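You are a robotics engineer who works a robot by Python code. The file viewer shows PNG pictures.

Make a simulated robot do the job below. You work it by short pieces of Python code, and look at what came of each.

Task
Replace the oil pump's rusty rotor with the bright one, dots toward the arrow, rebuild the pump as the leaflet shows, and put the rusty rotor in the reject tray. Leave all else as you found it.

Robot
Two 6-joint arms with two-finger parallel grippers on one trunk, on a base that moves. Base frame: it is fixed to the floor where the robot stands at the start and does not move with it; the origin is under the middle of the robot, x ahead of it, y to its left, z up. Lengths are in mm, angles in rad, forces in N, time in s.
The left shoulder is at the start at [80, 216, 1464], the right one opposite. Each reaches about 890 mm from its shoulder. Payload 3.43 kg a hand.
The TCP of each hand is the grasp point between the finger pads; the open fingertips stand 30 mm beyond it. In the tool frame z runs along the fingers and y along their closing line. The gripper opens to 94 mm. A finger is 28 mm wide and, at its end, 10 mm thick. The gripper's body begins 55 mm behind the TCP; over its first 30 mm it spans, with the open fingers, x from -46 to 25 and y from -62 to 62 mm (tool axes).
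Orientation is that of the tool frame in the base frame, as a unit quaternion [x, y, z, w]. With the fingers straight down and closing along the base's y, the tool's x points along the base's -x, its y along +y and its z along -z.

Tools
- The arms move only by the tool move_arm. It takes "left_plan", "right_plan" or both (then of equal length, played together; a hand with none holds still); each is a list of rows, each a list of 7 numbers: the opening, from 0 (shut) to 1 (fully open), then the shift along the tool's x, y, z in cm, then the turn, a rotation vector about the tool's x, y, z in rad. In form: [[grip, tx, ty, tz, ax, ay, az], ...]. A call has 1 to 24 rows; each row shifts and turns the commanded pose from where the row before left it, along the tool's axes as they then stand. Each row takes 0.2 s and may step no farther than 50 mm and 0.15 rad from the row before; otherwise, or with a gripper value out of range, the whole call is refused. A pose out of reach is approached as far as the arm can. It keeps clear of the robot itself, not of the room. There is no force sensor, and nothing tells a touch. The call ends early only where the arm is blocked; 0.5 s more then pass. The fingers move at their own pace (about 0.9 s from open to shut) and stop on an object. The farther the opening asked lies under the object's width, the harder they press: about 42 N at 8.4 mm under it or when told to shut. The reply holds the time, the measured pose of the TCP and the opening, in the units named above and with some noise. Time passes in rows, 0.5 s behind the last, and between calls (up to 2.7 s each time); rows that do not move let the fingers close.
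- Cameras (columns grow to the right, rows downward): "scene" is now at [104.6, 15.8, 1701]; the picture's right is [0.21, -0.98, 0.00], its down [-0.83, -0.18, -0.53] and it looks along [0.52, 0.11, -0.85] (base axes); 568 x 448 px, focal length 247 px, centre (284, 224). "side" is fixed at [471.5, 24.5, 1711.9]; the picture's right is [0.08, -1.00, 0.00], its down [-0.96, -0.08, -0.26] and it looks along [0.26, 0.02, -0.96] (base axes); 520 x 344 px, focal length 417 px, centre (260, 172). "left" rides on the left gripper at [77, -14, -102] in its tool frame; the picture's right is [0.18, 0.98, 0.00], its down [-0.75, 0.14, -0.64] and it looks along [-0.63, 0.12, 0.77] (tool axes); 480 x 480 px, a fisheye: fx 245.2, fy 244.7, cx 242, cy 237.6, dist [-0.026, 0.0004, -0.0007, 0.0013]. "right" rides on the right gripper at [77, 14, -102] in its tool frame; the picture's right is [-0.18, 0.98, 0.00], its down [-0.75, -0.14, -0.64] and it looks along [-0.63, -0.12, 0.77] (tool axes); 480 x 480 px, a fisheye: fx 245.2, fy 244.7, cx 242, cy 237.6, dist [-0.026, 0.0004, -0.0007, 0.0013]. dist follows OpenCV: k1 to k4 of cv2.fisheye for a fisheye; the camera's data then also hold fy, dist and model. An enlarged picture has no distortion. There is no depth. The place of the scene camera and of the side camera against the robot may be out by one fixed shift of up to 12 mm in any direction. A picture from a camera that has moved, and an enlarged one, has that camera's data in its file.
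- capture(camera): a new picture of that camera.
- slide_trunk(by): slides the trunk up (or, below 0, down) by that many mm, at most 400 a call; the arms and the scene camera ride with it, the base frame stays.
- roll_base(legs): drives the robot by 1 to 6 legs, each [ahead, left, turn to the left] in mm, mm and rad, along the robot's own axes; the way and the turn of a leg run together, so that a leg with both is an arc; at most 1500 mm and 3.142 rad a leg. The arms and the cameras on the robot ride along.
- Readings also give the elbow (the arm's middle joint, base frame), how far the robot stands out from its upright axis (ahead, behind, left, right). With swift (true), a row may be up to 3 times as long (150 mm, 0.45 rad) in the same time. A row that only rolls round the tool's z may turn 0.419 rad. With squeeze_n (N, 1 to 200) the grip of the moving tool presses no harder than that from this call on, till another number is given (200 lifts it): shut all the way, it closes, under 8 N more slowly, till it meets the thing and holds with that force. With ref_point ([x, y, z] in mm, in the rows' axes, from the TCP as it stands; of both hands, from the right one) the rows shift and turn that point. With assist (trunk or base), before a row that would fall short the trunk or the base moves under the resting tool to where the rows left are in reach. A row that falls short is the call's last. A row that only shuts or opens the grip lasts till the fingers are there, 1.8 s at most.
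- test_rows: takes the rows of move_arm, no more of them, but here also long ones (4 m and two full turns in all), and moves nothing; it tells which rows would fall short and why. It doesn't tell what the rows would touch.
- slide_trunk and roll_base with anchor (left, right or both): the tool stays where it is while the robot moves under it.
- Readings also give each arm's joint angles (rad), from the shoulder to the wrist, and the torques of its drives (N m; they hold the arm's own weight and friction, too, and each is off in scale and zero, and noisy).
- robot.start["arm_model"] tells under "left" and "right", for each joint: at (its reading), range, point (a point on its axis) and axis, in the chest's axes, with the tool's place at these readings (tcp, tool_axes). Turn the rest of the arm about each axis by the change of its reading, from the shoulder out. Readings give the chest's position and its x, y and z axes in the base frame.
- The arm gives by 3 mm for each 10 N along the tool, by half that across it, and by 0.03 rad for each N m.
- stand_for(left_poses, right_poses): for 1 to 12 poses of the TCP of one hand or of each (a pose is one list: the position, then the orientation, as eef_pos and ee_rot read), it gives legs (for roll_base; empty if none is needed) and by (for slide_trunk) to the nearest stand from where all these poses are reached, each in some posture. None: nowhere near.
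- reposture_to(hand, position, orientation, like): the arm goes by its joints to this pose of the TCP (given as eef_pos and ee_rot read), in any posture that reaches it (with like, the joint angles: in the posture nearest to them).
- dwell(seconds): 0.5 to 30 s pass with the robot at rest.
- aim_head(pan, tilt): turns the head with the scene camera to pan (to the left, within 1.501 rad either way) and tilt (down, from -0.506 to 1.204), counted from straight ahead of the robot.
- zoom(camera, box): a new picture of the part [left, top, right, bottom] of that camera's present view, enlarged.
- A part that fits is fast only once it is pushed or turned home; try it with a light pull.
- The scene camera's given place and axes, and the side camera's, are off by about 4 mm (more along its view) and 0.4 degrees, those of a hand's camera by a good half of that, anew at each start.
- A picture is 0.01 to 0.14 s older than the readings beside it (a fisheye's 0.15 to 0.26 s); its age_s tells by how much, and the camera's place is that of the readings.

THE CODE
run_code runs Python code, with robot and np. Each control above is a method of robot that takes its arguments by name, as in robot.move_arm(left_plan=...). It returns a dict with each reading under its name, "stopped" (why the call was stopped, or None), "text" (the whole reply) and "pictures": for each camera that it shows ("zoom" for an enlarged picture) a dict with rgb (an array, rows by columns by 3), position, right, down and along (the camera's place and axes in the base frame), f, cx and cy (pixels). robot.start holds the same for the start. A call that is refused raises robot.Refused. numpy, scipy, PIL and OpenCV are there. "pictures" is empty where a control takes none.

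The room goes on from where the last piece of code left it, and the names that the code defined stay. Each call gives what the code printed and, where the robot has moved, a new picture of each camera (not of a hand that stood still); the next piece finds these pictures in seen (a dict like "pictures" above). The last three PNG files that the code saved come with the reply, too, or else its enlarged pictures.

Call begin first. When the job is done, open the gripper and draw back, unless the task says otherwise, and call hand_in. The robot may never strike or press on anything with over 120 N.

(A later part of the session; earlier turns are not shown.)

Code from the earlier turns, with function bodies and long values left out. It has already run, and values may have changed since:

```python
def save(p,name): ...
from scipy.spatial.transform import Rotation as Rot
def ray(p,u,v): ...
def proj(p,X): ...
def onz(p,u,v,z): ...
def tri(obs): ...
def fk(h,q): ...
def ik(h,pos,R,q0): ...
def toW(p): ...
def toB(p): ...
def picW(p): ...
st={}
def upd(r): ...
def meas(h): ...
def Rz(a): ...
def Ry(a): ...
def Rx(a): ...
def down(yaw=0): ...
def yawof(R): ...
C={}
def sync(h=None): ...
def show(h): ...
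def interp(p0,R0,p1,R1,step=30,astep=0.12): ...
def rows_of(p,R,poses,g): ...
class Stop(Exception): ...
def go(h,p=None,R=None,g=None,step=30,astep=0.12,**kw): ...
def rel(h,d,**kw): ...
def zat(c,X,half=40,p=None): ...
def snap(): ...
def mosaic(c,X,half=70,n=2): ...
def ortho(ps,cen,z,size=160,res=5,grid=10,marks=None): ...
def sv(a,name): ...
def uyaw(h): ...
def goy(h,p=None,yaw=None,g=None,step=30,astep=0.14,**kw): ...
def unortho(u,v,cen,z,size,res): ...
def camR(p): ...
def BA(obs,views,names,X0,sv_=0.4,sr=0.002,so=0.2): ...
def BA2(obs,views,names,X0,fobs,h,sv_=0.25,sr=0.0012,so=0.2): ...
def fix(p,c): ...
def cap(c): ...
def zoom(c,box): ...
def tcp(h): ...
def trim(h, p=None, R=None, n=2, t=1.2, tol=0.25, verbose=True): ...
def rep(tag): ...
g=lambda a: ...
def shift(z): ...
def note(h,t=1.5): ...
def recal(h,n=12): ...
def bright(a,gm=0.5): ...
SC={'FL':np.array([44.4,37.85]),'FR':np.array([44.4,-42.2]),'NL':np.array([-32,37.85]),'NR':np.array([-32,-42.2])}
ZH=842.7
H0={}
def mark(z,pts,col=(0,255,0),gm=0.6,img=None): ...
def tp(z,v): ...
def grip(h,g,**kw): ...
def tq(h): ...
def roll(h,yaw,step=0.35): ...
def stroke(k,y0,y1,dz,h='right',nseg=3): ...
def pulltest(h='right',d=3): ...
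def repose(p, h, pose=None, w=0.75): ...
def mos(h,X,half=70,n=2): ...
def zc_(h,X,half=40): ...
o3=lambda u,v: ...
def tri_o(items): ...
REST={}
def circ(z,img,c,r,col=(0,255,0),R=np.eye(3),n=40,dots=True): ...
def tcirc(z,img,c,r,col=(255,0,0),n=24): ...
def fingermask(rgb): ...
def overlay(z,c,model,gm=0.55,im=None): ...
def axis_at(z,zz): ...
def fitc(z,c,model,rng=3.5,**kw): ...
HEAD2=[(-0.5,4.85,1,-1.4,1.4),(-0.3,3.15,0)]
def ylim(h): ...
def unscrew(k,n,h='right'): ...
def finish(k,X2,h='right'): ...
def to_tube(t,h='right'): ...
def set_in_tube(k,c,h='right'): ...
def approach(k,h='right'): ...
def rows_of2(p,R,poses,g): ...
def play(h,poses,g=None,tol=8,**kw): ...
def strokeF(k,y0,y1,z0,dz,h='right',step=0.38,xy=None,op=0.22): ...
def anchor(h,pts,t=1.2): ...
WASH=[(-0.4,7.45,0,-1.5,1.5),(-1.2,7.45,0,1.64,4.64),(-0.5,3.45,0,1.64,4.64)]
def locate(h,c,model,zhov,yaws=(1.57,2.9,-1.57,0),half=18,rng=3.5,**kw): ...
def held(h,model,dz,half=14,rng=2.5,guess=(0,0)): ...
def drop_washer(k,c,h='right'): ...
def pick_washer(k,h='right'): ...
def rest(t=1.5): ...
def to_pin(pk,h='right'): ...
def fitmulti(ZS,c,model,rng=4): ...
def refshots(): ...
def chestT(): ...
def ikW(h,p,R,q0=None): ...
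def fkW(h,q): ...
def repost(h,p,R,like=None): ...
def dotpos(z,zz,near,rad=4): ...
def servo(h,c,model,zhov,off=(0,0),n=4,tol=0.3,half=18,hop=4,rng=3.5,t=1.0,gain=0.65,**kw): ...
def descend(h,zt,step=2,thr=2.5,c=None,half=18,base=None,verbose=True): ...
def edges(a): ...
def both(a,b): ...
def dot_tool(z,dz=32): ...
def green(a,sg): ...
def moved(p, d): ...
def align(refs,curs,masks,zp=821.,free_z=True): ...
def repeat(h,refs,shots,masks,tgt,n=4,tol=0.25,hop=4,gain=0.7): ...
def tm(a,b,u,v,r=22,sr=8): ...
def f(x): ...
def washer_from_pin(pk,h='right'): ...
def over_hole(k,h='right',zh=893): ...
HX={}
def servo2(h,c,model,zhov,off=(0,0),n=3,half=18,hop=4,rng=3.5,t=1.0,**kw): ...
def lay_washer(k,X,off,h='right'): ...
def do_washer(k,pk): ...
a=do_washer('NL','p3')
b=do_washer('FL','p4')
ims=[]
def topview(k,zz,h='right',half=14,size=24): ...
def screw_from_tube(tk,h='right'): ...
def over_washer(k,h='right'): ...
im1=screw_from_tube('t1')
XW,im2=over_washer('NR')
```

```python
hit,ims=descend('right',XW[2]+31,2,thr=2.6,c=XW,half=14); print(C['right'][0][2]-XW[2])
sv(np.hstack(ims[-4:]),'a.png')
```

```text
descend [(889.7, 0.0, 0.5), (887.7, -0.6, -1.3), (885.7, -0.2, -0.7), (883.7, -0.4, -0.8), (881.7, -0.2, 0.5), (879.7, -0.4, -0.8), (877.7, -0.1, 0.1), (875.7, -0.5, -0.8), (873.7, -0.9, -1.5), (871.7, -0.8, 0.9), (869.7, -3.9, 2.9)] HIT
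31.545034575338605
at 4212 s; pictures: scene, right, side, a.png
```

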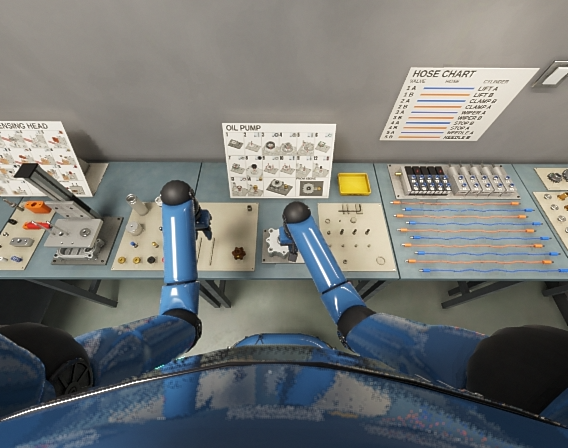

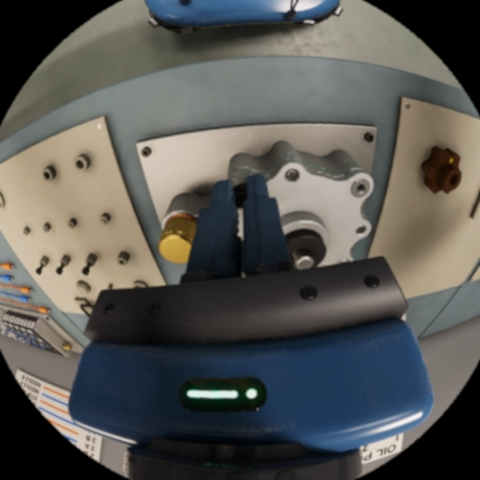

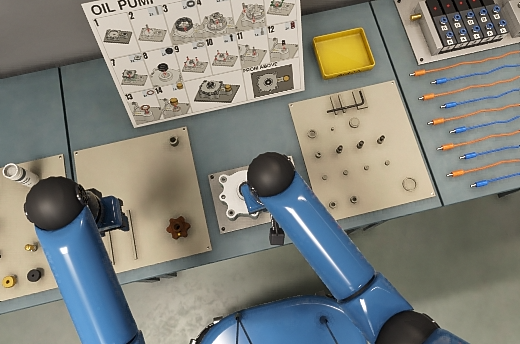

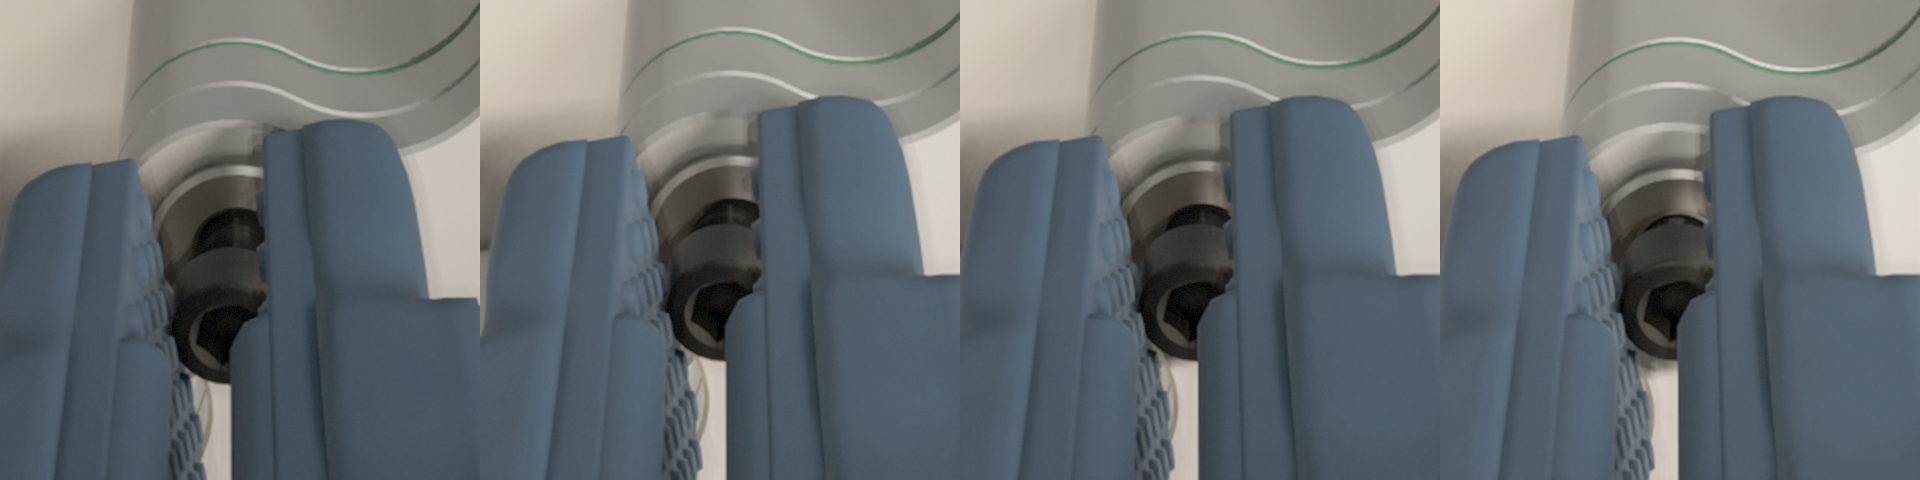

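```python
IN={}
def turn_cw(k,y1,dz=0,h='right',step=0.3):
    y0=uyaw(h); n=int(np.ceil(abs(y1-y0)/step)); p,R=C[h]; poses=[]
    for i in range(1,n+1):
        R=R@Rz(-(y1-y0)/n); poses.append((p.copy(),R))
        if i==n//2 and dz: p=p+[0,0,dz]; poses.append((p.copy(),R))
    play(h,poses); IN[k]=IN.get(k,0)+(y0-y1)/2/np.pi
    return round(IN[k],2),st[h+'_grip_width'],tq(h)[[1,3,6]].tolist(),round(float(meas(h)[0][2]-C[h][0][2]),1)
def regrip(z,xy,h='right',y=None):
    grip(h,0.22); go(h,[*xy,z+3]); go(h,[*xy,z]); roll(h,ylim(h)[1] if y is None else y,0.4); rest(0.5); return grip(h,0)
xy=C['right'][0][:2].copy(); go('right',[*xy,870.8])
print(turn_cw('NR',ylim('right')[0],-0.4))
print(regrip(XW[2]+33.5,xy)); rel('right',[0,0,-1.2])
print(turn_cw('NR',ylim('right')[0],-0.9))
a,b,zi,zj=pulltest(d=4.2); print('pull',a,b); rel('right',[0,0,-3])
sv(bright(np.hstack([zi['rgb'],zj['rgb']]),0.6),'a.png')
```

```text
(np.float64(0.41), 8.5, [12.97, 5.51, 0.02], 1.8)
8.2
(np.float64(1.32), 8.2, [14.15, 5.03, 0.03], -0.2)
pull [3.4 2.4] 0.0
at 4228 s; pictures: scene, right, side, a.png
```

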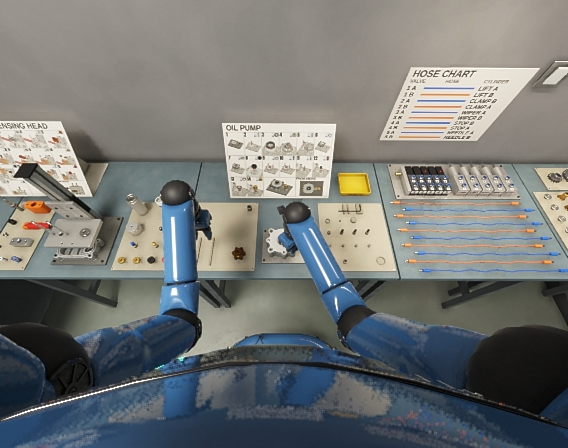

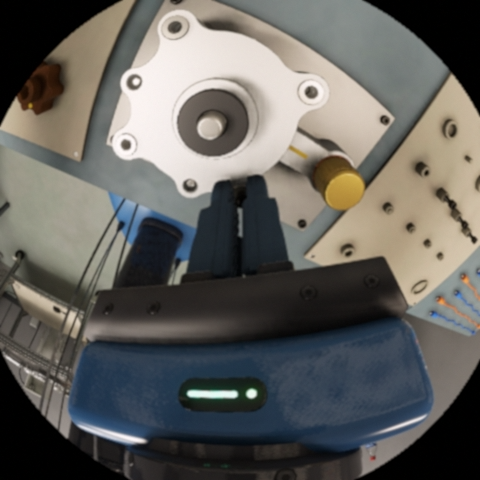

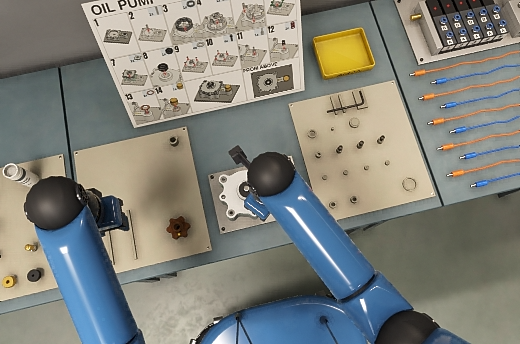

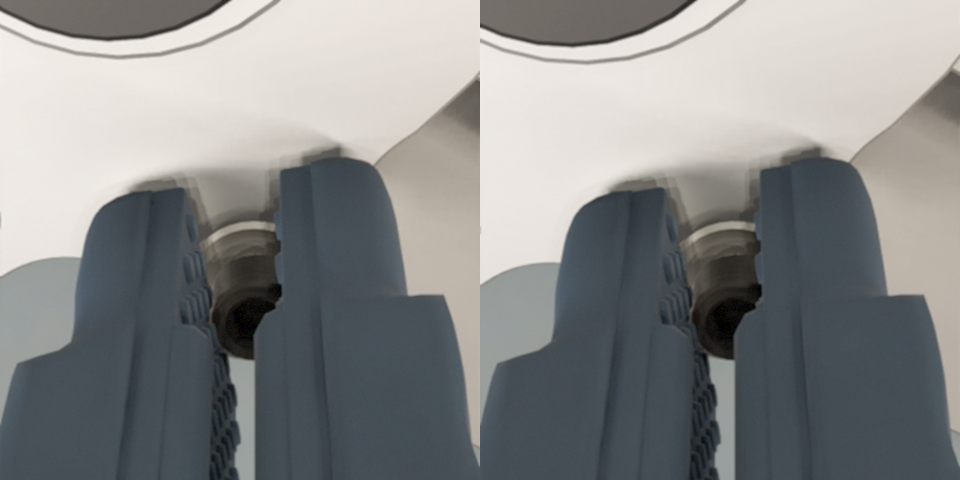

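```python
SW={'NR':np.array([*xy,XW[2]])}
print(regrip(XW[2]+32.8,xy)); print(turn_cw('NR',ylim('right')[0],-0.9)); grip('right',0.22)
def start_screw(k,XW,h='right'):
    hit,ims=descend(h,XW[2]+31,2,thr=2.6); d=C[h][0][2]-XW[2]; print('touch at',round(d,1))
    if d>34.5: raise Stop('early touch')
    xy=C[h][0][:2].copy(); SW[k]=np.array([*xy,XW[2]]); go(h,[*xy,XW[2]+32.5]); IN[k]=0
    print(turn_cw(k,ylim(h)[0],-0.4))
    regrip(XW[2]+33.5,xy); rel(h,[0,0,-1.2]); print(turn_cw(k,ylim(h)[0],-0.9))
    a,b,zi,zj=pulltest(d=4.2); print('pull',a,b); rel(h,[0,0,-3])
    if b>1.8: raise Stop('not caught')
    regrip(XW[2]+32.8,xy); print(turn_cw(k,ylim(h)[0],-0.9)); grip(h,0.22); rel(h,[0,0,8],step=4); rest(0.5)
    return bright(zat(h,XW+[0,0,5],14)['rgb'],0.6)
im1=screw_from_tube('t4'); XW,im2=over_washer('FL'); sv(np.hstack([im1,im2]),'a.png')
```

```text
8.9
(np.float64(2.24), 8.8, [16.33, 6.3, -0.04], -0.9)
  view 2.0 [  61.29 -335.78  814.  ] 0.99
  view -2.0 [  60.72 -336.41  814.  ] 0.81
  view 0 [  62.88 -336.77  814.  ] 0.88
  located [  61.5  -336.29  815.51] [0.26, 0.64, 0.54]
  servo2 [[61.42, -336.12], [60.81, -336.0]] 0.82
held 8.1 8.1
  view 2.2 [ 43.58  38.5  838.  ] 0.93
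  view -1.9 [ 42.08  38.68 838.  ] 0.92
  view 0.1 [ 43.37  38.32 838.  ] 0.92
  located [ 42.99  38.53 838.34] [0.65, 0.87, 0.29]
  servo2 [[42.73, 38.6], [43.03, 38.48], [42.76, 38.34]] 0.72
at 4305 s; pictures: scene, right, side, a.png
```

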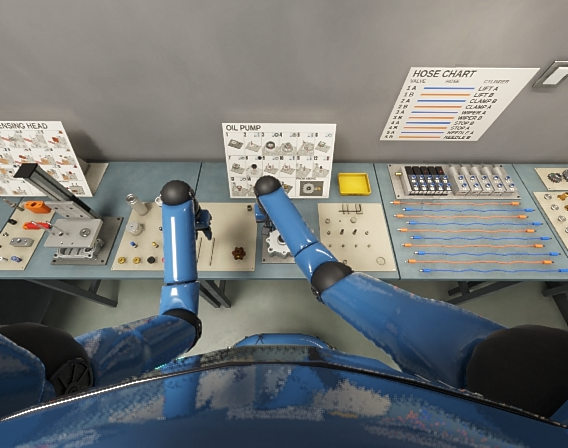

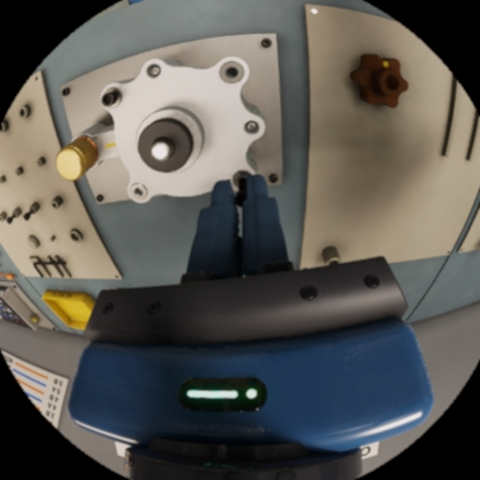

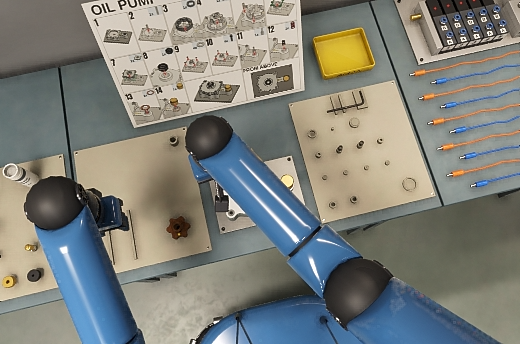

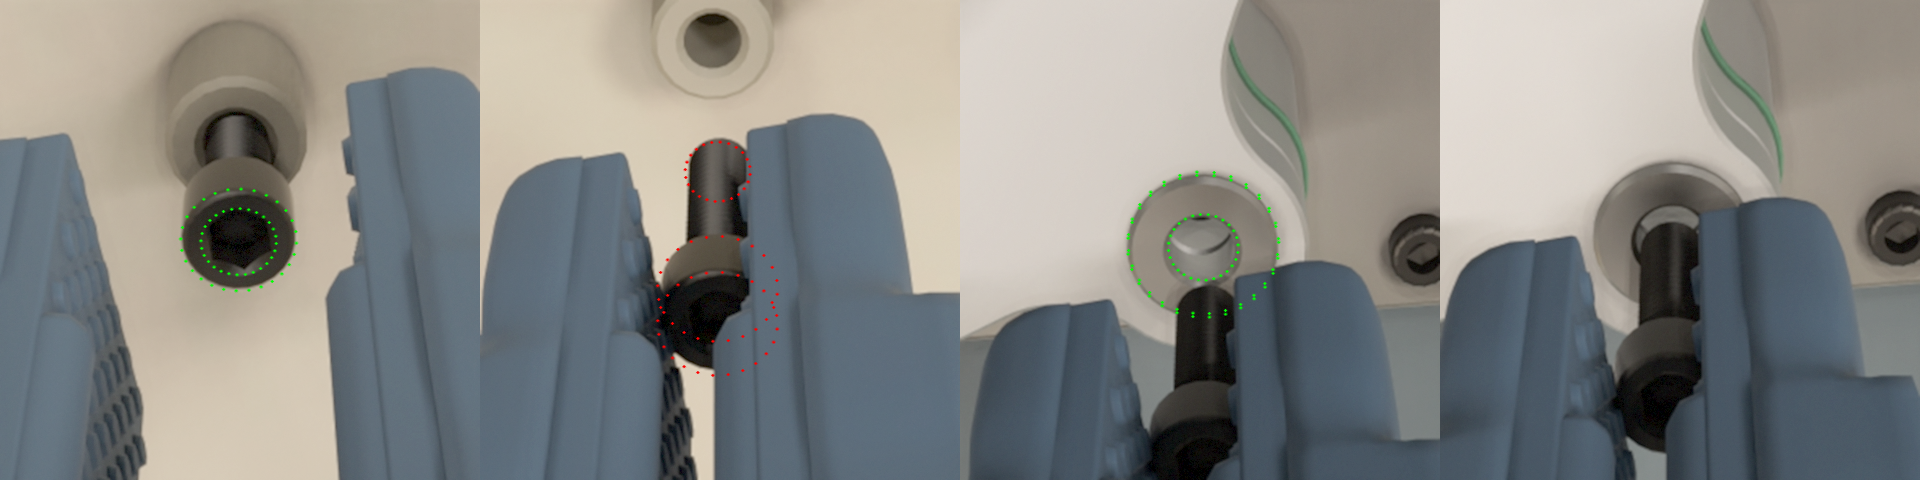

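```python
rel('right',[0.7,0,4]); rel('right',[0,0,-4]); im0=start_screw('FL',XW)
im1=screw_from_tube('t2'); XW,im2=over_washer('FR'); sv(np.hstack([im0,im1[:,480:],im2]),'a.png')
```

```text
descend [(889.9, 0.0, -1.0), (887.9, -0.5, -1.3), (885.9, -0.4, -0.8), (883.9, -0.7, -0.5), (881.9, -0.6, -1.0), (879.9, -1.5, 0.8), (877.9, -1.1, 0.5), (875.9, -1.5, 0.3), (873.9, -0.4, -0.3), (871.9, -4.2, 1.7)] HIT
touch at 33.5
(np.float64(0.39), 8.1, [20.76, 4.33, 0.04], 2.3)
(np.float64(1.31), 8.8, [23.28, 4.9, -0.03], -0.8)
pull [6.9 3.2] 0.0
(np.float64(2.23), 8.3, [26.17, 7.18, 0.0], -1.3)
  view 2.0 [  60.93 -235.03  814.  ] 0.99
  view -2.0 [  60.63 -235.84  814.  ] 0.82
  view 0 [  62.19 -235.57  814.  ] 0.86
  located [  61.17 -235.47  815.26] [0.24, 0.23, 0.27]
  servo2 [[60.98, -234.89], [61.21, -235.33]] 0.81
held 8.4 8.4
  view 2.2 [ 44.03 -40.56 838.  ] 0.93
  view -1.9 [ 43.37 -41.7  838.  ] 0.91
  view 0.1 [ 43.7  -41.46 838.  ] 0.87
  located [ 43.72 -41.24 838.8 ] [0.58, 0.22, 0.39]
  servo2 [[42.63, -41.87], [42.92, -41.69], [42.94, -41.65]] 0.63
at 4406 s; pictures: scene, right, side, a.png
```

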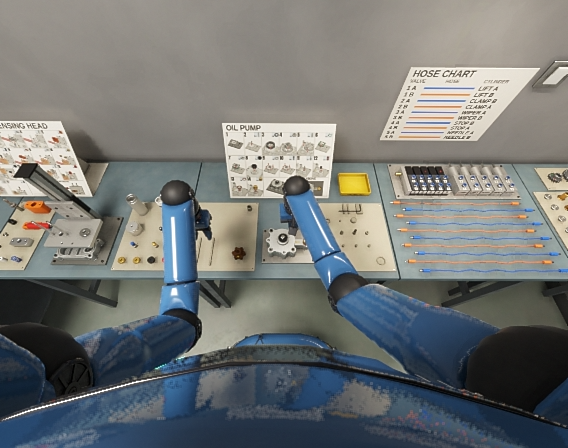

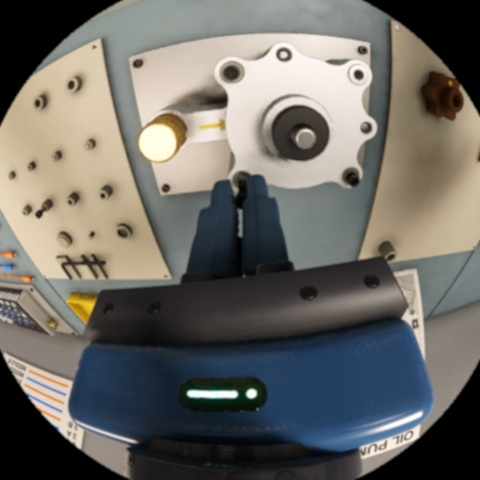

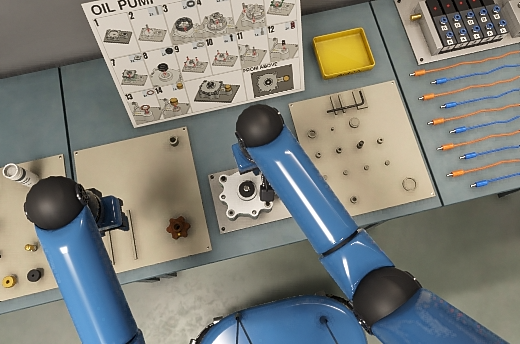

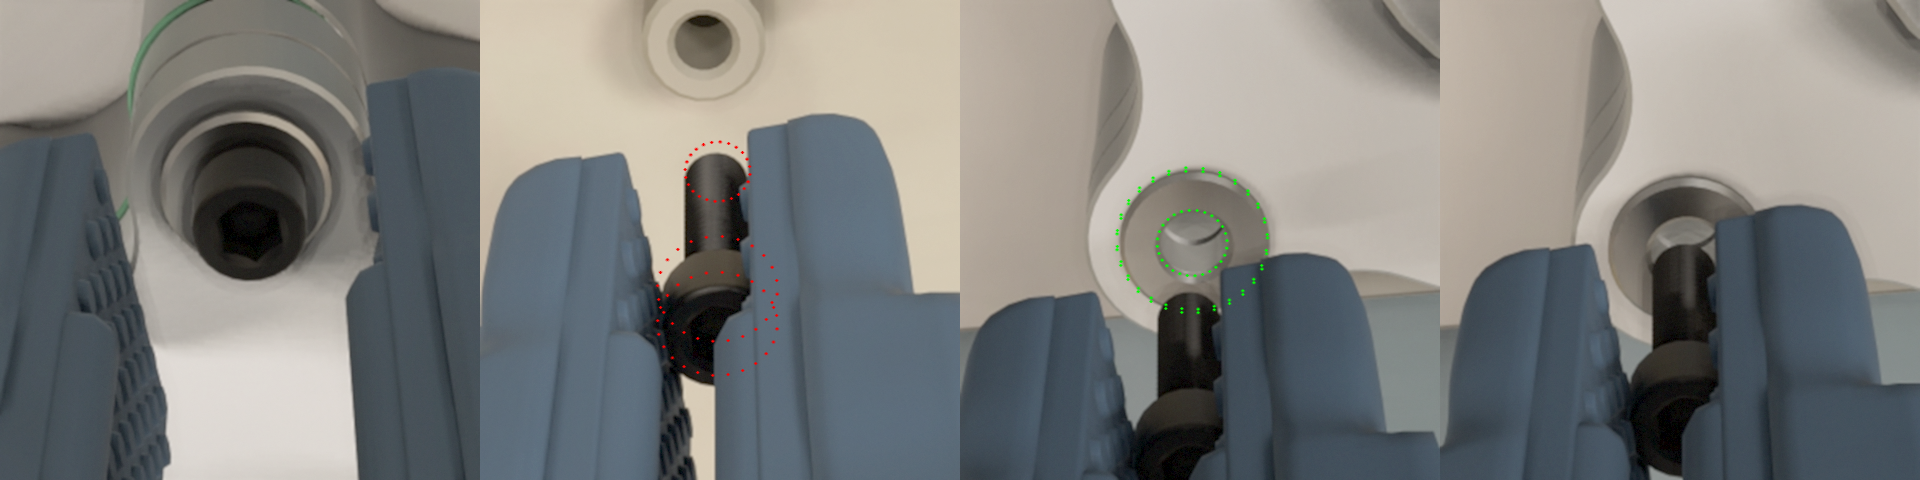

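```python
def start_screw(k,XW,xy2=None,h='right'):
    hit,ims=descend(h,XW[2]+30,2,thr=2.6); d=C[h][0][2]-XW[2]; print('touch at',round(d,1))
    if d>34.5: raise Stop('early touch')
    xy=C[h][0][:2].copy(); go(h,[*xy,XW[2]+max(d+0.8,31.8)]); IN[k]=0
    if xy2 is not None: xy=np.array(xy2,float)
    SW[k]=np.array([*xy,XW[2]])
    print(turn_cw(k,-1.0,0))
    regrip(XW[2]+33.7,xy); rel(h,[0,0,-1.2]); print(turn_cw(k,ylim(h)[0],-0.9))
    a,b,zi,zj=pulltest(d=4.2); print('pull',a,b); rel(h,[0,0,-3])
    if b>1.8: raise Stop('not caught')
    regrip(XW[2]+33,xy); print(turn_cw(k,ylim(h)[0],-0.9)); grip(h,0.22); rel(h,[0,0,8],step=4); rest(0.5)
    return bright(zat(h,XW+[0,0,5],14)['rgb'],0.6)
rel('right',[-0.2,0,4]); rel('right',[0,0,-4]); im0=start_screw('FR',XW,[43.4,-41.5])
im1=screw_from_tube('t3'); XW,im2=over_washer('NL'); sv(np.hstack([im0,im1[:,480:],im2]),'a.png')
```

```text
descend [(890.3, 0.0, -0.4), (888.3, -0.6, -0.1), (886.3, 0.3, -0.0), (884.3, -1.2, -1.0), (882.3, -0.3, -0.2), (880.3, -0.3, 0.2), (878.3, -0.3, -1.1), (876.3, -1.2, 0.3), (874.3, -1.4, -0.4), (872.3, -1.4, -0.3), (870.3, -5.3, 1.7)] HIT
touch at 31.5
(np.float64(0.18), 8.4, [18.81, 4.85, -0.01], 0.2)
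(np.float64(1.09), 8.3, [23.15, 5.36, -0.07], 0.8)
pull [5.3 3.1] 0.0
(np.float64(2.01), 8.8, [20.83, 5.79, -0.05], -0.2)
  view 2.0 [  60.81 -284.48  814.  ] 0.99
  view -2.0 [  60.06 -285.56  814.  ] 0.82
  view 0 [  61.59 -285.32  814.  ] 0.85
  located [  60.76 -285.1   815.32] [0.23, 0.31, 0.11]
  servo2 [[60.93, -285.19], [60.56, -285.34]] 0.82
held 8.3 8.3
  view 2.2 [-33.06  37.75 838.  ] 0.93
  view -1.9 [-33.45  38.02 838.  ] 0.96
  view 0.1 [-33.69  37.66 838.  ] 0.95
  located [-33.39  37.81 837.52] [0.27, 0.17, 0.19]
  servo2 [[-33.2, 38.47], [-33.23, 38.03], [-33.36, 37.7]] 0.78
at 4509 s; pictures: scene, right, side, a.png
```

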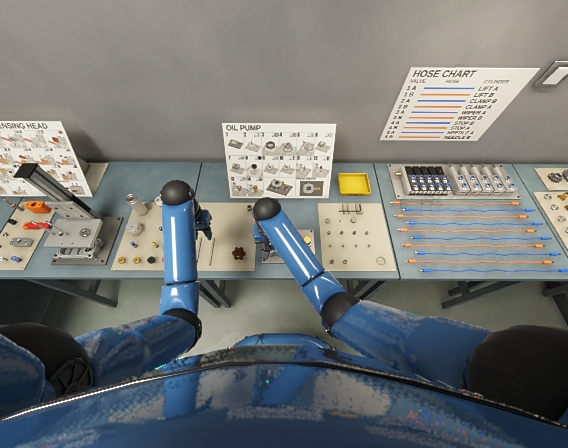

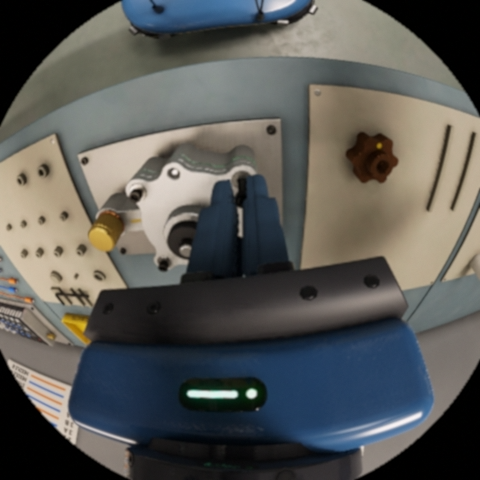

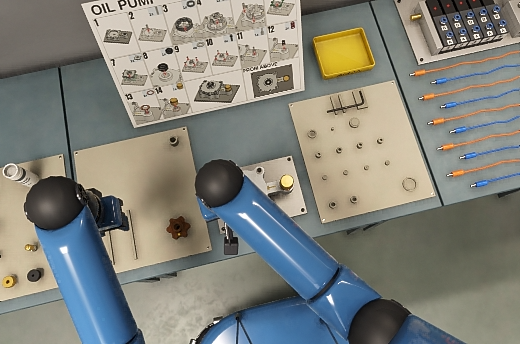

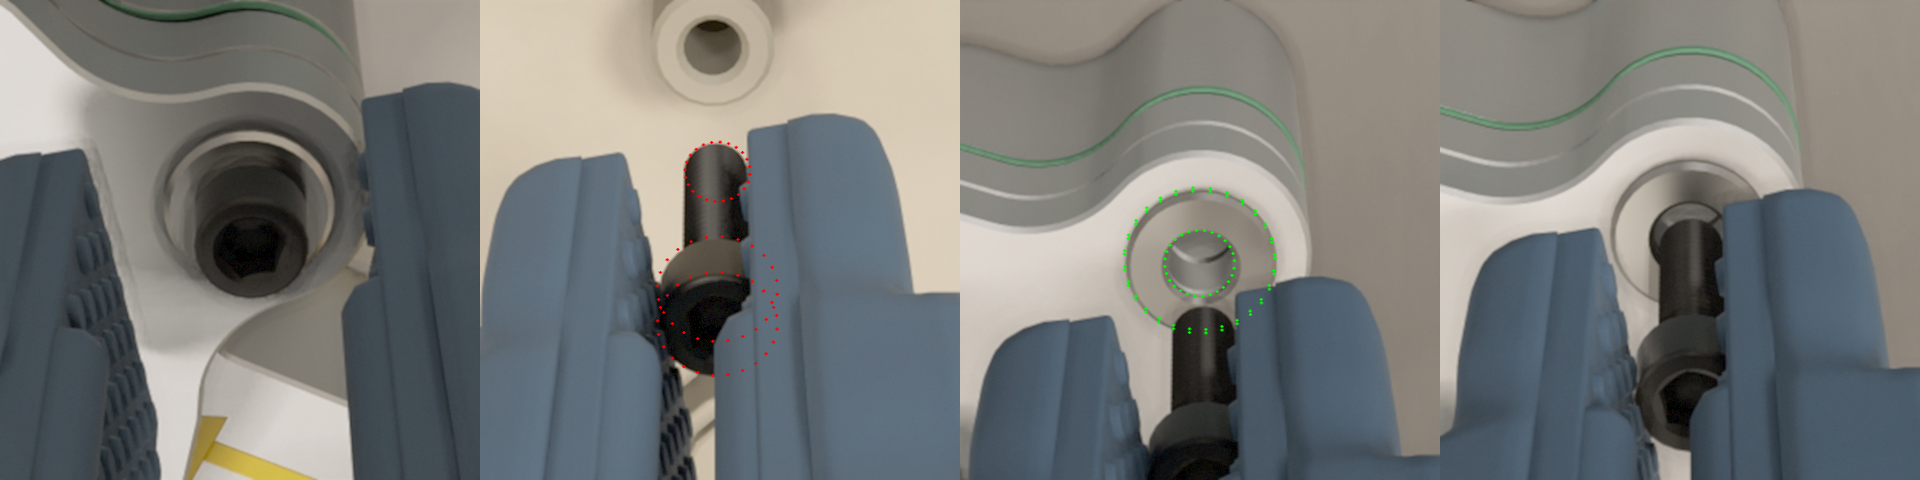

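```python
rel('right',[0,-0.3,4]); rel('right',[0,0,-4]); im0=start_screw('NL',XW)
def run_down(k,z,h='right',seg=0.48,thr=0.2,maxn=12,dz=0.0):
    w=regrip(z,SW[k][:2]); lo=ylim(h)[0]; rec=[]; cnt=0
    for i in range(maxn):
        y=uyaw(h)-seg
        if y<lo-0.01: break
        r=turn_cw(k,y,0,step=0.16); lag=Rot.from_matrix(meas(h)[1]@C[h][1].T).as_rotvec()[2]
        rec.append((float(r[0]),r[2][2],round(float(lag)*1e3),r[1]))
        cnt=cnt+1 if abs(r[2][2])>thr else 0
        if cnt>=2: break
    print(k,w,rec); return cnt>=2
print(run_down('NL',SW['NL'][2]+31.9)); print(run_down('NL',SW['NL'][2]+31.2))
sv(np.hstack([im0,bright(zat('right',SW['NL']+[0,0,5],14)['rgb'],0.6)]),'a.png')
```

```text
descend [(889.0, 0.0, 0.2), (887.0, 2.0, 0.1), (885.0, 1.5, -1.3), (883.0, 1.8, 0.3), (881.0, 0.8, -1.2), (879.0, 0.6, 0.2), (877.0, 1.6, -1.4), (875.0, 0.8, -1.2), (873.0, -0.6, 0.2), (871.0, -4.1, 2.2)] HIT
touch at 33.5
(np.float64(0.18), 8.3, [16.75, 5.73, 0.0], 1.2)
(np.float64(1.09), 8.7, [15.58, 5.36, -0.02], -0.2)
pull [5.3 2.2] 0.0
(np.float64(2.01), 8.5, [18.57, 5.35, 0.02], -1.6)
NL 8.4 [(2.08, 0.02, -5, 8.4), (2.16, -0.03, -3, 8.4), (2.24, -0.07, -5, 8.3), (2.31, 0.04, -4, 8.3), (2.39, 0.04, -7, 8.5), (2.47, 0.01, -5, 8.5), (2.54, 0.04, -6, 8.5), (2.62, 0.02, -3, 8.5), (2.7, 0.02, -3, 8.5), (2.77, -0.03, -8, 8.5), (2.85, 0.03, -5, 8.5), (2.92, 0.01, -2, 8.5)]
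False
NL 12.7 [(3.0, -0.07, -7, 12.7), (3.08, 0.0, -9, 12.7), (3.15, 0.0, -4, 12.7), (3.23, -0.01, -11, 12.7), (3.31, -0.02, -8, 12.7), (3.38, 0.0, -8, 12.7), (3.46, 0.04, -6, 12.7), (3.54, -0.01, -9, 12.7), (3.61, -0.04, -12, 12.7), (3.69, -0.05, -11, 12.7), (3.77, -0.04, -12, 12.7), (3.84, 0.01, -11, 12.7)]
False
at 4581 s; pictures: scene, right, side, a.png
```

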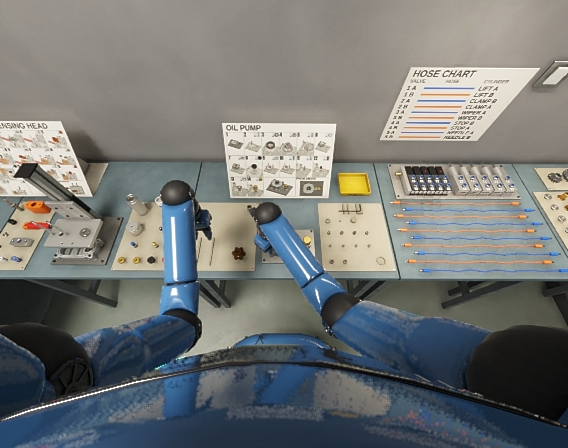

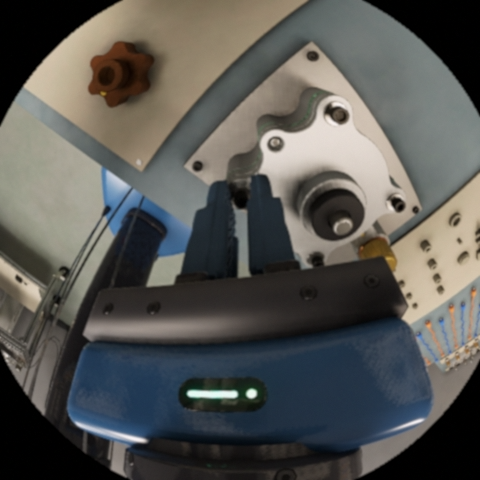

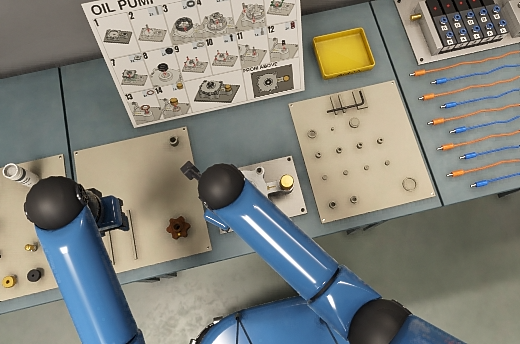

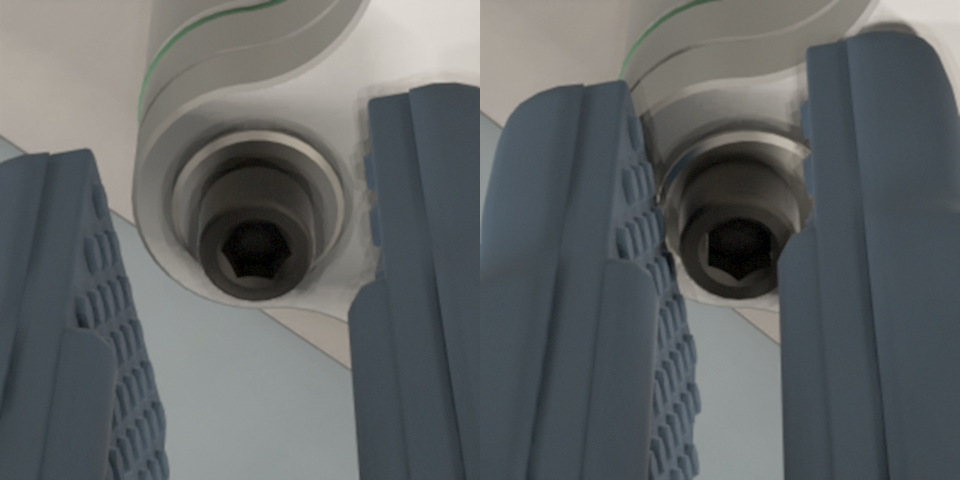

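```python
IN['NL']=2.92
_regrip=regrip
def regrip(z,xy,h='right',y=None):
    for i in range(3):
        w=_regrip(z+0.8*i,xy,h,y)
        if w<10.3: return w
        print('  gripped wide',w)
    raise Stop('wide')
print(run_down('NL',SW['NL'][2]+32.5)); print(run_down('NL',SW['NL'][2]+32.3))
sv(bright(zat('right',SW['NL']+[0,0,5],14)['rgb'],0.6),'a.png')
```

```text
NL 8.7 [(3.0, -0.06, -11, 8.7), (3.07, -0.01, -11, 8.7), (3.15, 0.03, -9, 8.7), (3.23, 0.01, -5, 8.7), (3.3, 0.04, -10, 8.7), (3.38, 0.06, -9, 8.6), (3.45, 0.04, -6, 8.7), (3.53, -0.02, -9, 8.6), (3.61, 0.02, -10, 8.6), (3.68, 0.02, -8, 8.6), (3.76, -0.1, -12, 8.6), (3.84, -0.02, -10, 8.6)]
False
NL 8.6 [(3.91, -0.02, -7, 8.1), (3.99, -0.01, -7, 8.1), (4.07, -0.02, -5, 8.1), (4.14, 0.02, -8, 8.1), (4.22, 0.04, -6, 8.3), (4.3, 0.09, -8, 8.6), (4.37, 0.11, -4, 8.5), (4.45, 0.1, -7, 8.3), (4.52, -0.01, -14, 8.4), (4.6, 0.11, -8, 8.1), (4.68, 0.07, -11, 8.8), (4.75, 0.09, -8, 8.3)]
False
at 4623 s; pictures: scene, right, side, a.png
```

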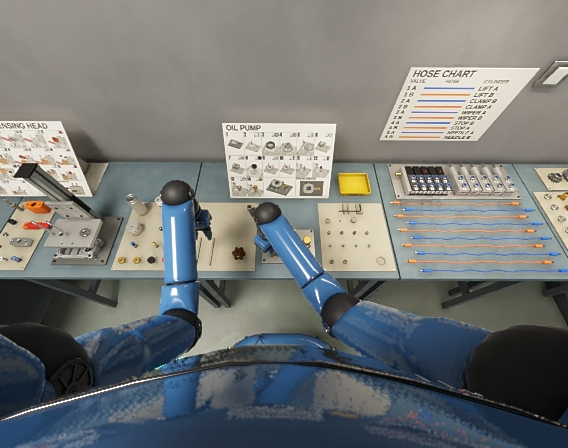

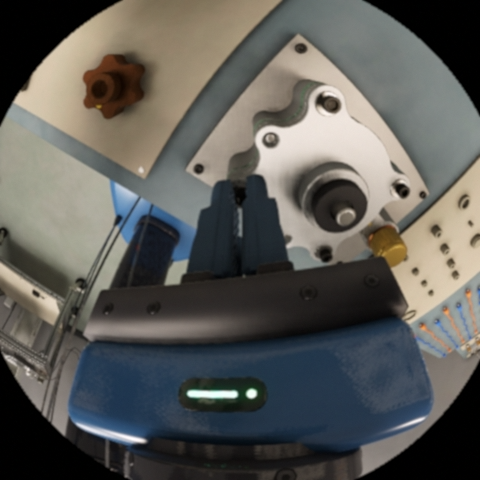

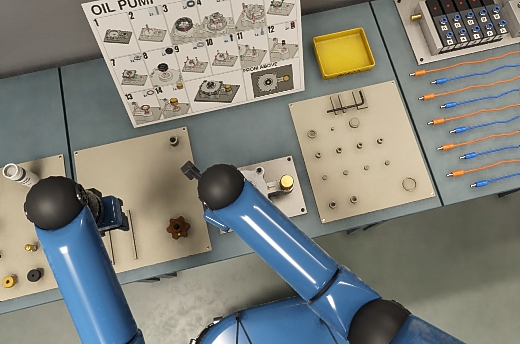

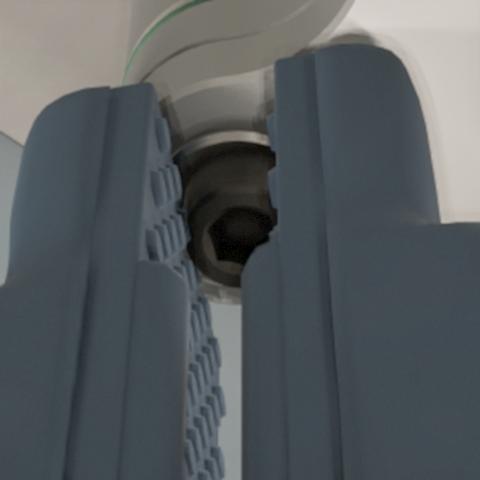

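```python
def tighten(k,h='right'):
    grip(h,0.22); goy(h,[*C[h][0][:2],905],step=15); goy(h,[*SW[k][:2],905],2.6,step=20)
    top=SW[k][2]+6+4.1-IN[k]
    X,im=locate(h,[*SW[k][:2],top],HEAD2,881,yaws=(-1.6,0.6,2.7),half=14); print('head above washer',round(X[2]-SW[k][2],1))
    SW[k][:2]=X[:2]; zfin=X[2]-(4.1-IN[k])+25.3
    for i in range(4):
        z=max(zfin,X[2]+24.3-0.92*i)
        if IN[k]<3.0:
            regrip(z,X[:2]); print(turn_cw(k,ylim(h)[0],-0.6))
        else: run_down(k,zfin,thr=9)
        if IN[k]>4.7: break
for k in ('FR','NR','FL'): tighten(k)
grip('right',0.22); goy('right',[*C['right'][0][:2],905],step=10)
H1={}
for k in ('NR','FR','FL','NL'):
    goy('right',[SC[k][0]+55,SC[k][1]-14,910],0); note('right'); H1[k]=zat('right',[*SC[k],ZH],20)
sv(np.vstack([np.hstack([bright(ortho(H[k],SC[k],ZH,20,16,grid=5)) for k in ('FL','FR','NL','NR')]) for H in (H0,H1)]),'a.png')
```

```text
view -1.6 [ 44.55 -40.5  846.89] 0.98
  view 0.6 [ 44.55 -40.68 846.89] 0.88
  view 2.7 [ 44.16 -40.47 846.89] 0.99
  located [ 44.43 -40.57 847.03] [0.18, 0.15, 0.19]
head above washer 8.2
(np.float64(2.92), 8.3, [24.15, 7.04, -0.07], -2.0)
(np.float64(3.84), 8.5, [22.61, 5.94, 0.03], -1.0)
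FR 8.4 [(3.92, -0.02, -9, 8.4), (3.99, 0.05, -6, 8.4), (4.07, 0.1, -8, 8.5), (4.15, 0.03, -8, 8.5), (4.22, -0.02, -11, 8.1), (4.3, 0.18, -4, 8.5), (4.38, -0.03, -11, 8.5), (4.45, 0.14, -6, 8.5), (4.53, 0.09, -12, 9.0), (4.61, 0.06, -11, 8.3), (4.68, 0.06, -15, 8.5), (4.76, 0.09, -7, 8.1)]
  view -1.6 [-31.98 -41.22 846.06] 0.92
  view 0.6 [-31.77 -41.01 846.06] 0.87
  view 2.7 [-31.92 -41.25 846.06] 0.99
  located [-31.91 -41.16 846.19] [0.06, 0.12, 0.13]
head above washer 8.0
(np.float64(3.16), 8.3, [16.62, 5.7, 0.04], 0.1)
NR 8.6 [(3.23, 0.01, -8, 8.5), (3.31, 0.02, -7, 8.5), (3.39, 0.05, -12, 8.5), (3.46, 0.04, -14, 8.7), (3.54, -0.06, -9, 8.7), (3.62, 0.01, -9, 8.7), (3.69, -0.01, -13, 8.7), (3.77, 0.06, -10, 8.3), (3.84, 0.01, -13, 8.3), (3.92, 0.02, -11, 8.2), (4.0, -0.05, -8, 8.2), (4.07, 0.02, -9, 8.2)]
NR 8.7 [(4.15, 0.06, -8, 8.3), (4.23, 0.0, -9, 8.4), (4.3, 0.06, -9, 8.4), (4.38, 0.12, -4, 8.8), (4.46, 0.1, -13, 8.9), (4.53, 0.0, -9, 8.2), (4.61, 0.09, -7, 8.5), (4.69, 0.05, -12, 8.4), (4.76, 0.06, -6, 8.4), (4.84, 0.06, -15, 8.6), (4.91, 0.08, -8, 8.2), (4.99, 0.14, -8, 8.8)]
  view -1.6 [ 43.86  39.76 846.21] 0.99
  view 0.6 [ 42.57  39.34 846.21] 0.77
  view 2.7 [ 43.47  40.   846.21] 0.99
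  located [ 43.36  39.72 845.66] [0.5, 0.49, 0.45]
head above washer 7.3
(np.float64(3.14), 8.6, [26.65, 6.41, 0.01], -0.7)
FL 8.2 [(3.22, -0.02, -13, 8.2), (3.3, -0.05, -12, 8.2), (3.37, -0.03, -8, 8.2), (3.45, -0.04, -12, 8.2), (3.52, -0.02, -10, 8.2), (3.6, -0.05, -13, 8.2), (3.68, 0.04, -11, 8.2), (3.75, 0.02, -9, 8.2), (3.83, 0.03, -7, 8.2), (3.91, 0.07, -9, 8.2), (3.98, 0.13, -5, 8.2), (4.06, 0.03, -7, 8.7)]
FL 8.8 [(4.14, 0.07, -9, 8.2), (4.21, 0.13, -4, 8.2), (4.29, 0.09, -6, 8.6), (4.36, 0.09, -13, 8.6), (4.44, 0.08, -14, 8.5), (4.52, 0.1, -9, 8.6), (4.59, -0.02, -14, 8.6), (4.67, 0.11, -7, 8.5), (4.75, 0.01, -14, 8.6), (4.82, 0.13, -11, 8.2), (4.9, 0.06, -14, 8.7), (4.98, 0.11, -10, 8.4)]
at 4863 s; pictures: scene, right, side, a.png
```

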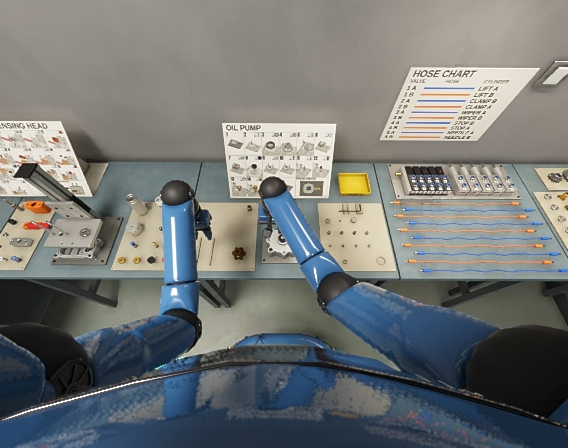

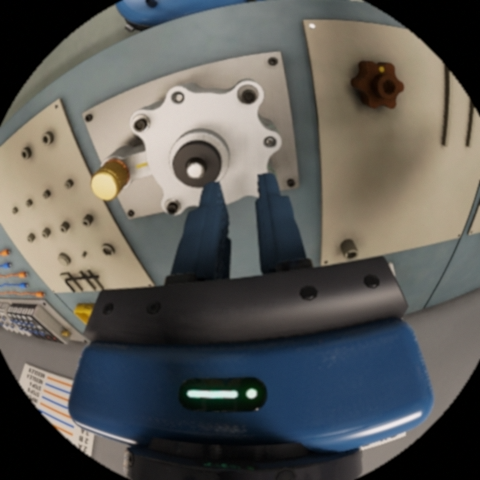

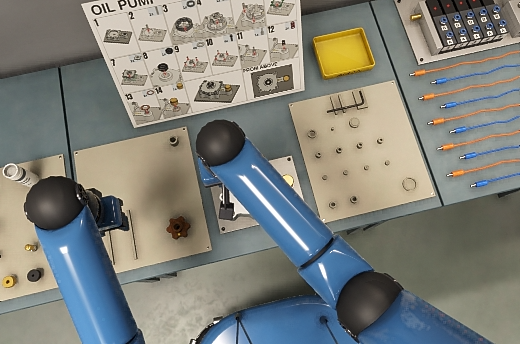

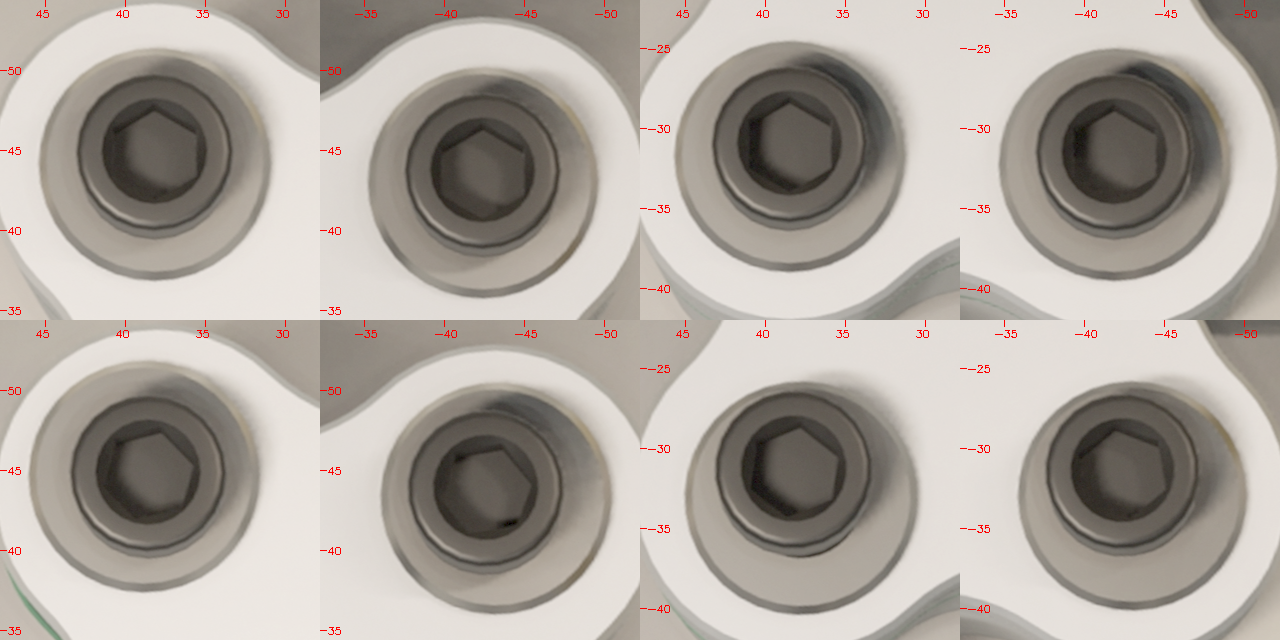

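```python
h='right'; k='NL'
goy(h,[*SC[k],905],0); anchor(h,(([-32,38,905],0.3),([-10,20,905],-0.3),([-32,38,900],0),([-32,38,890],0.2)))
XN,im=locate(h,[*SC[k],843.8],HEAD2,879,yaws=(-1.9,-0.3,1.3,2.9),half=14)
def hexview(X,h='right'):
    grip(h,0.22); goy(h,[*C[h][0][:2],900],step=15); goy(h,[X[0]+62,X[1]-14,900],0); rest(1.2)
    z=zc_(h,X,14); c,sc=fitc(z,X,[(-0.5,4.85,1),(-0.3,3.15,0)],2.5)
    return bright(ortho(z,c[:2],X[2],18,22,grid=0),0.5)
def centre_washer(X,h='right',yaws=(-0.785,0.785)):
    for y in yaws:
        grip(h,0.24); goy(h,[*X[:2],X[2]+33],y); servo2(h,X,HEAD2,X[2]+30,half=14,n=2,rng=2.0)
        hit,_=descend(h,X[2]+22.3,1.3,thr=2.0)
        if hit: rel(h,[0,0,1.2])
        w=grip(h,0,squeeze_n=8); rest(0.7); print('  washer width',st[h+'_grip_width']); grip(h,0.24); rel(h,[0,0,6],step=3)
hv=[hexview(XN)]
goy(h,[*XN[:2],900],0); goy(h,[*XN[:2],XN[2]+28],0); grip(h,0.22,squeeze_n=200)
print(regrip(XN[2]+25.6,XN[:2],y=-1.5)); rec=[]
for y in (-1.35,-1.2,-1.0,-0.5,0.0,0.5):
    goy(h,yaw=y); rec.append((st['right_grip_width'],float(tq(h)[6])))
print(rec)
centre_washer(XN+[0,0,0.3])
hv.append(hexview(XN)); sv(np.hstack(hv),'a.png')
```

```text
recal right 4 [ 1.21  0.49 -0.  ] [ -0.4  -2.6 -16.3] sd [0.93 0.54 0.61] [0.8 2.4 1.3]
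  view -1.9 [-31.6   38.52 843.8 ] 0.84
  view -0.3 [-31.33  39.24 843.8 ] 0.91
  view 1.3 [-30.22  39.51 843.8 ] 0.87
  view 2.9 [-31.72  39.36 843.8 ] 0.97
  located [-31.16  39.13 844.64] [0.25, 0.58, 0.72, 0.11]
8.7
[(8.3, -0.11), (8.0, -0.09), (8.0, -0.1), (8.0, -0.02), (8.0, -0.12), (8.0, -0.03)]
  servo2 [[-30.98, 39.07], [-31.26, 39.23]] 0.99
  descend [(873.7, 0.0, -0.7), (872.4, -1.0, 0.1), (871.1, -0.6, -0.5), (869.8, -0.8, -0.6), (868.5, -0.6, -0.4), (867.3, -1.7, 0.1)] 
  washer width 13.4
  servo2 [[-31.07, 38.33], [-31.36, 38.96]] 0.82
  descend [(873.7, 0.0, -0.5), (872.4, 0.7, -1.5), (871.1, 0.5, -1.9), (869.8, 0.0, -0.5), (868.5, -0.3, -0.3), (867.3, 0.9, -0.6)] 
  washer width 13.7
at 4944 s; pictures: scene, right, side, a.png
```

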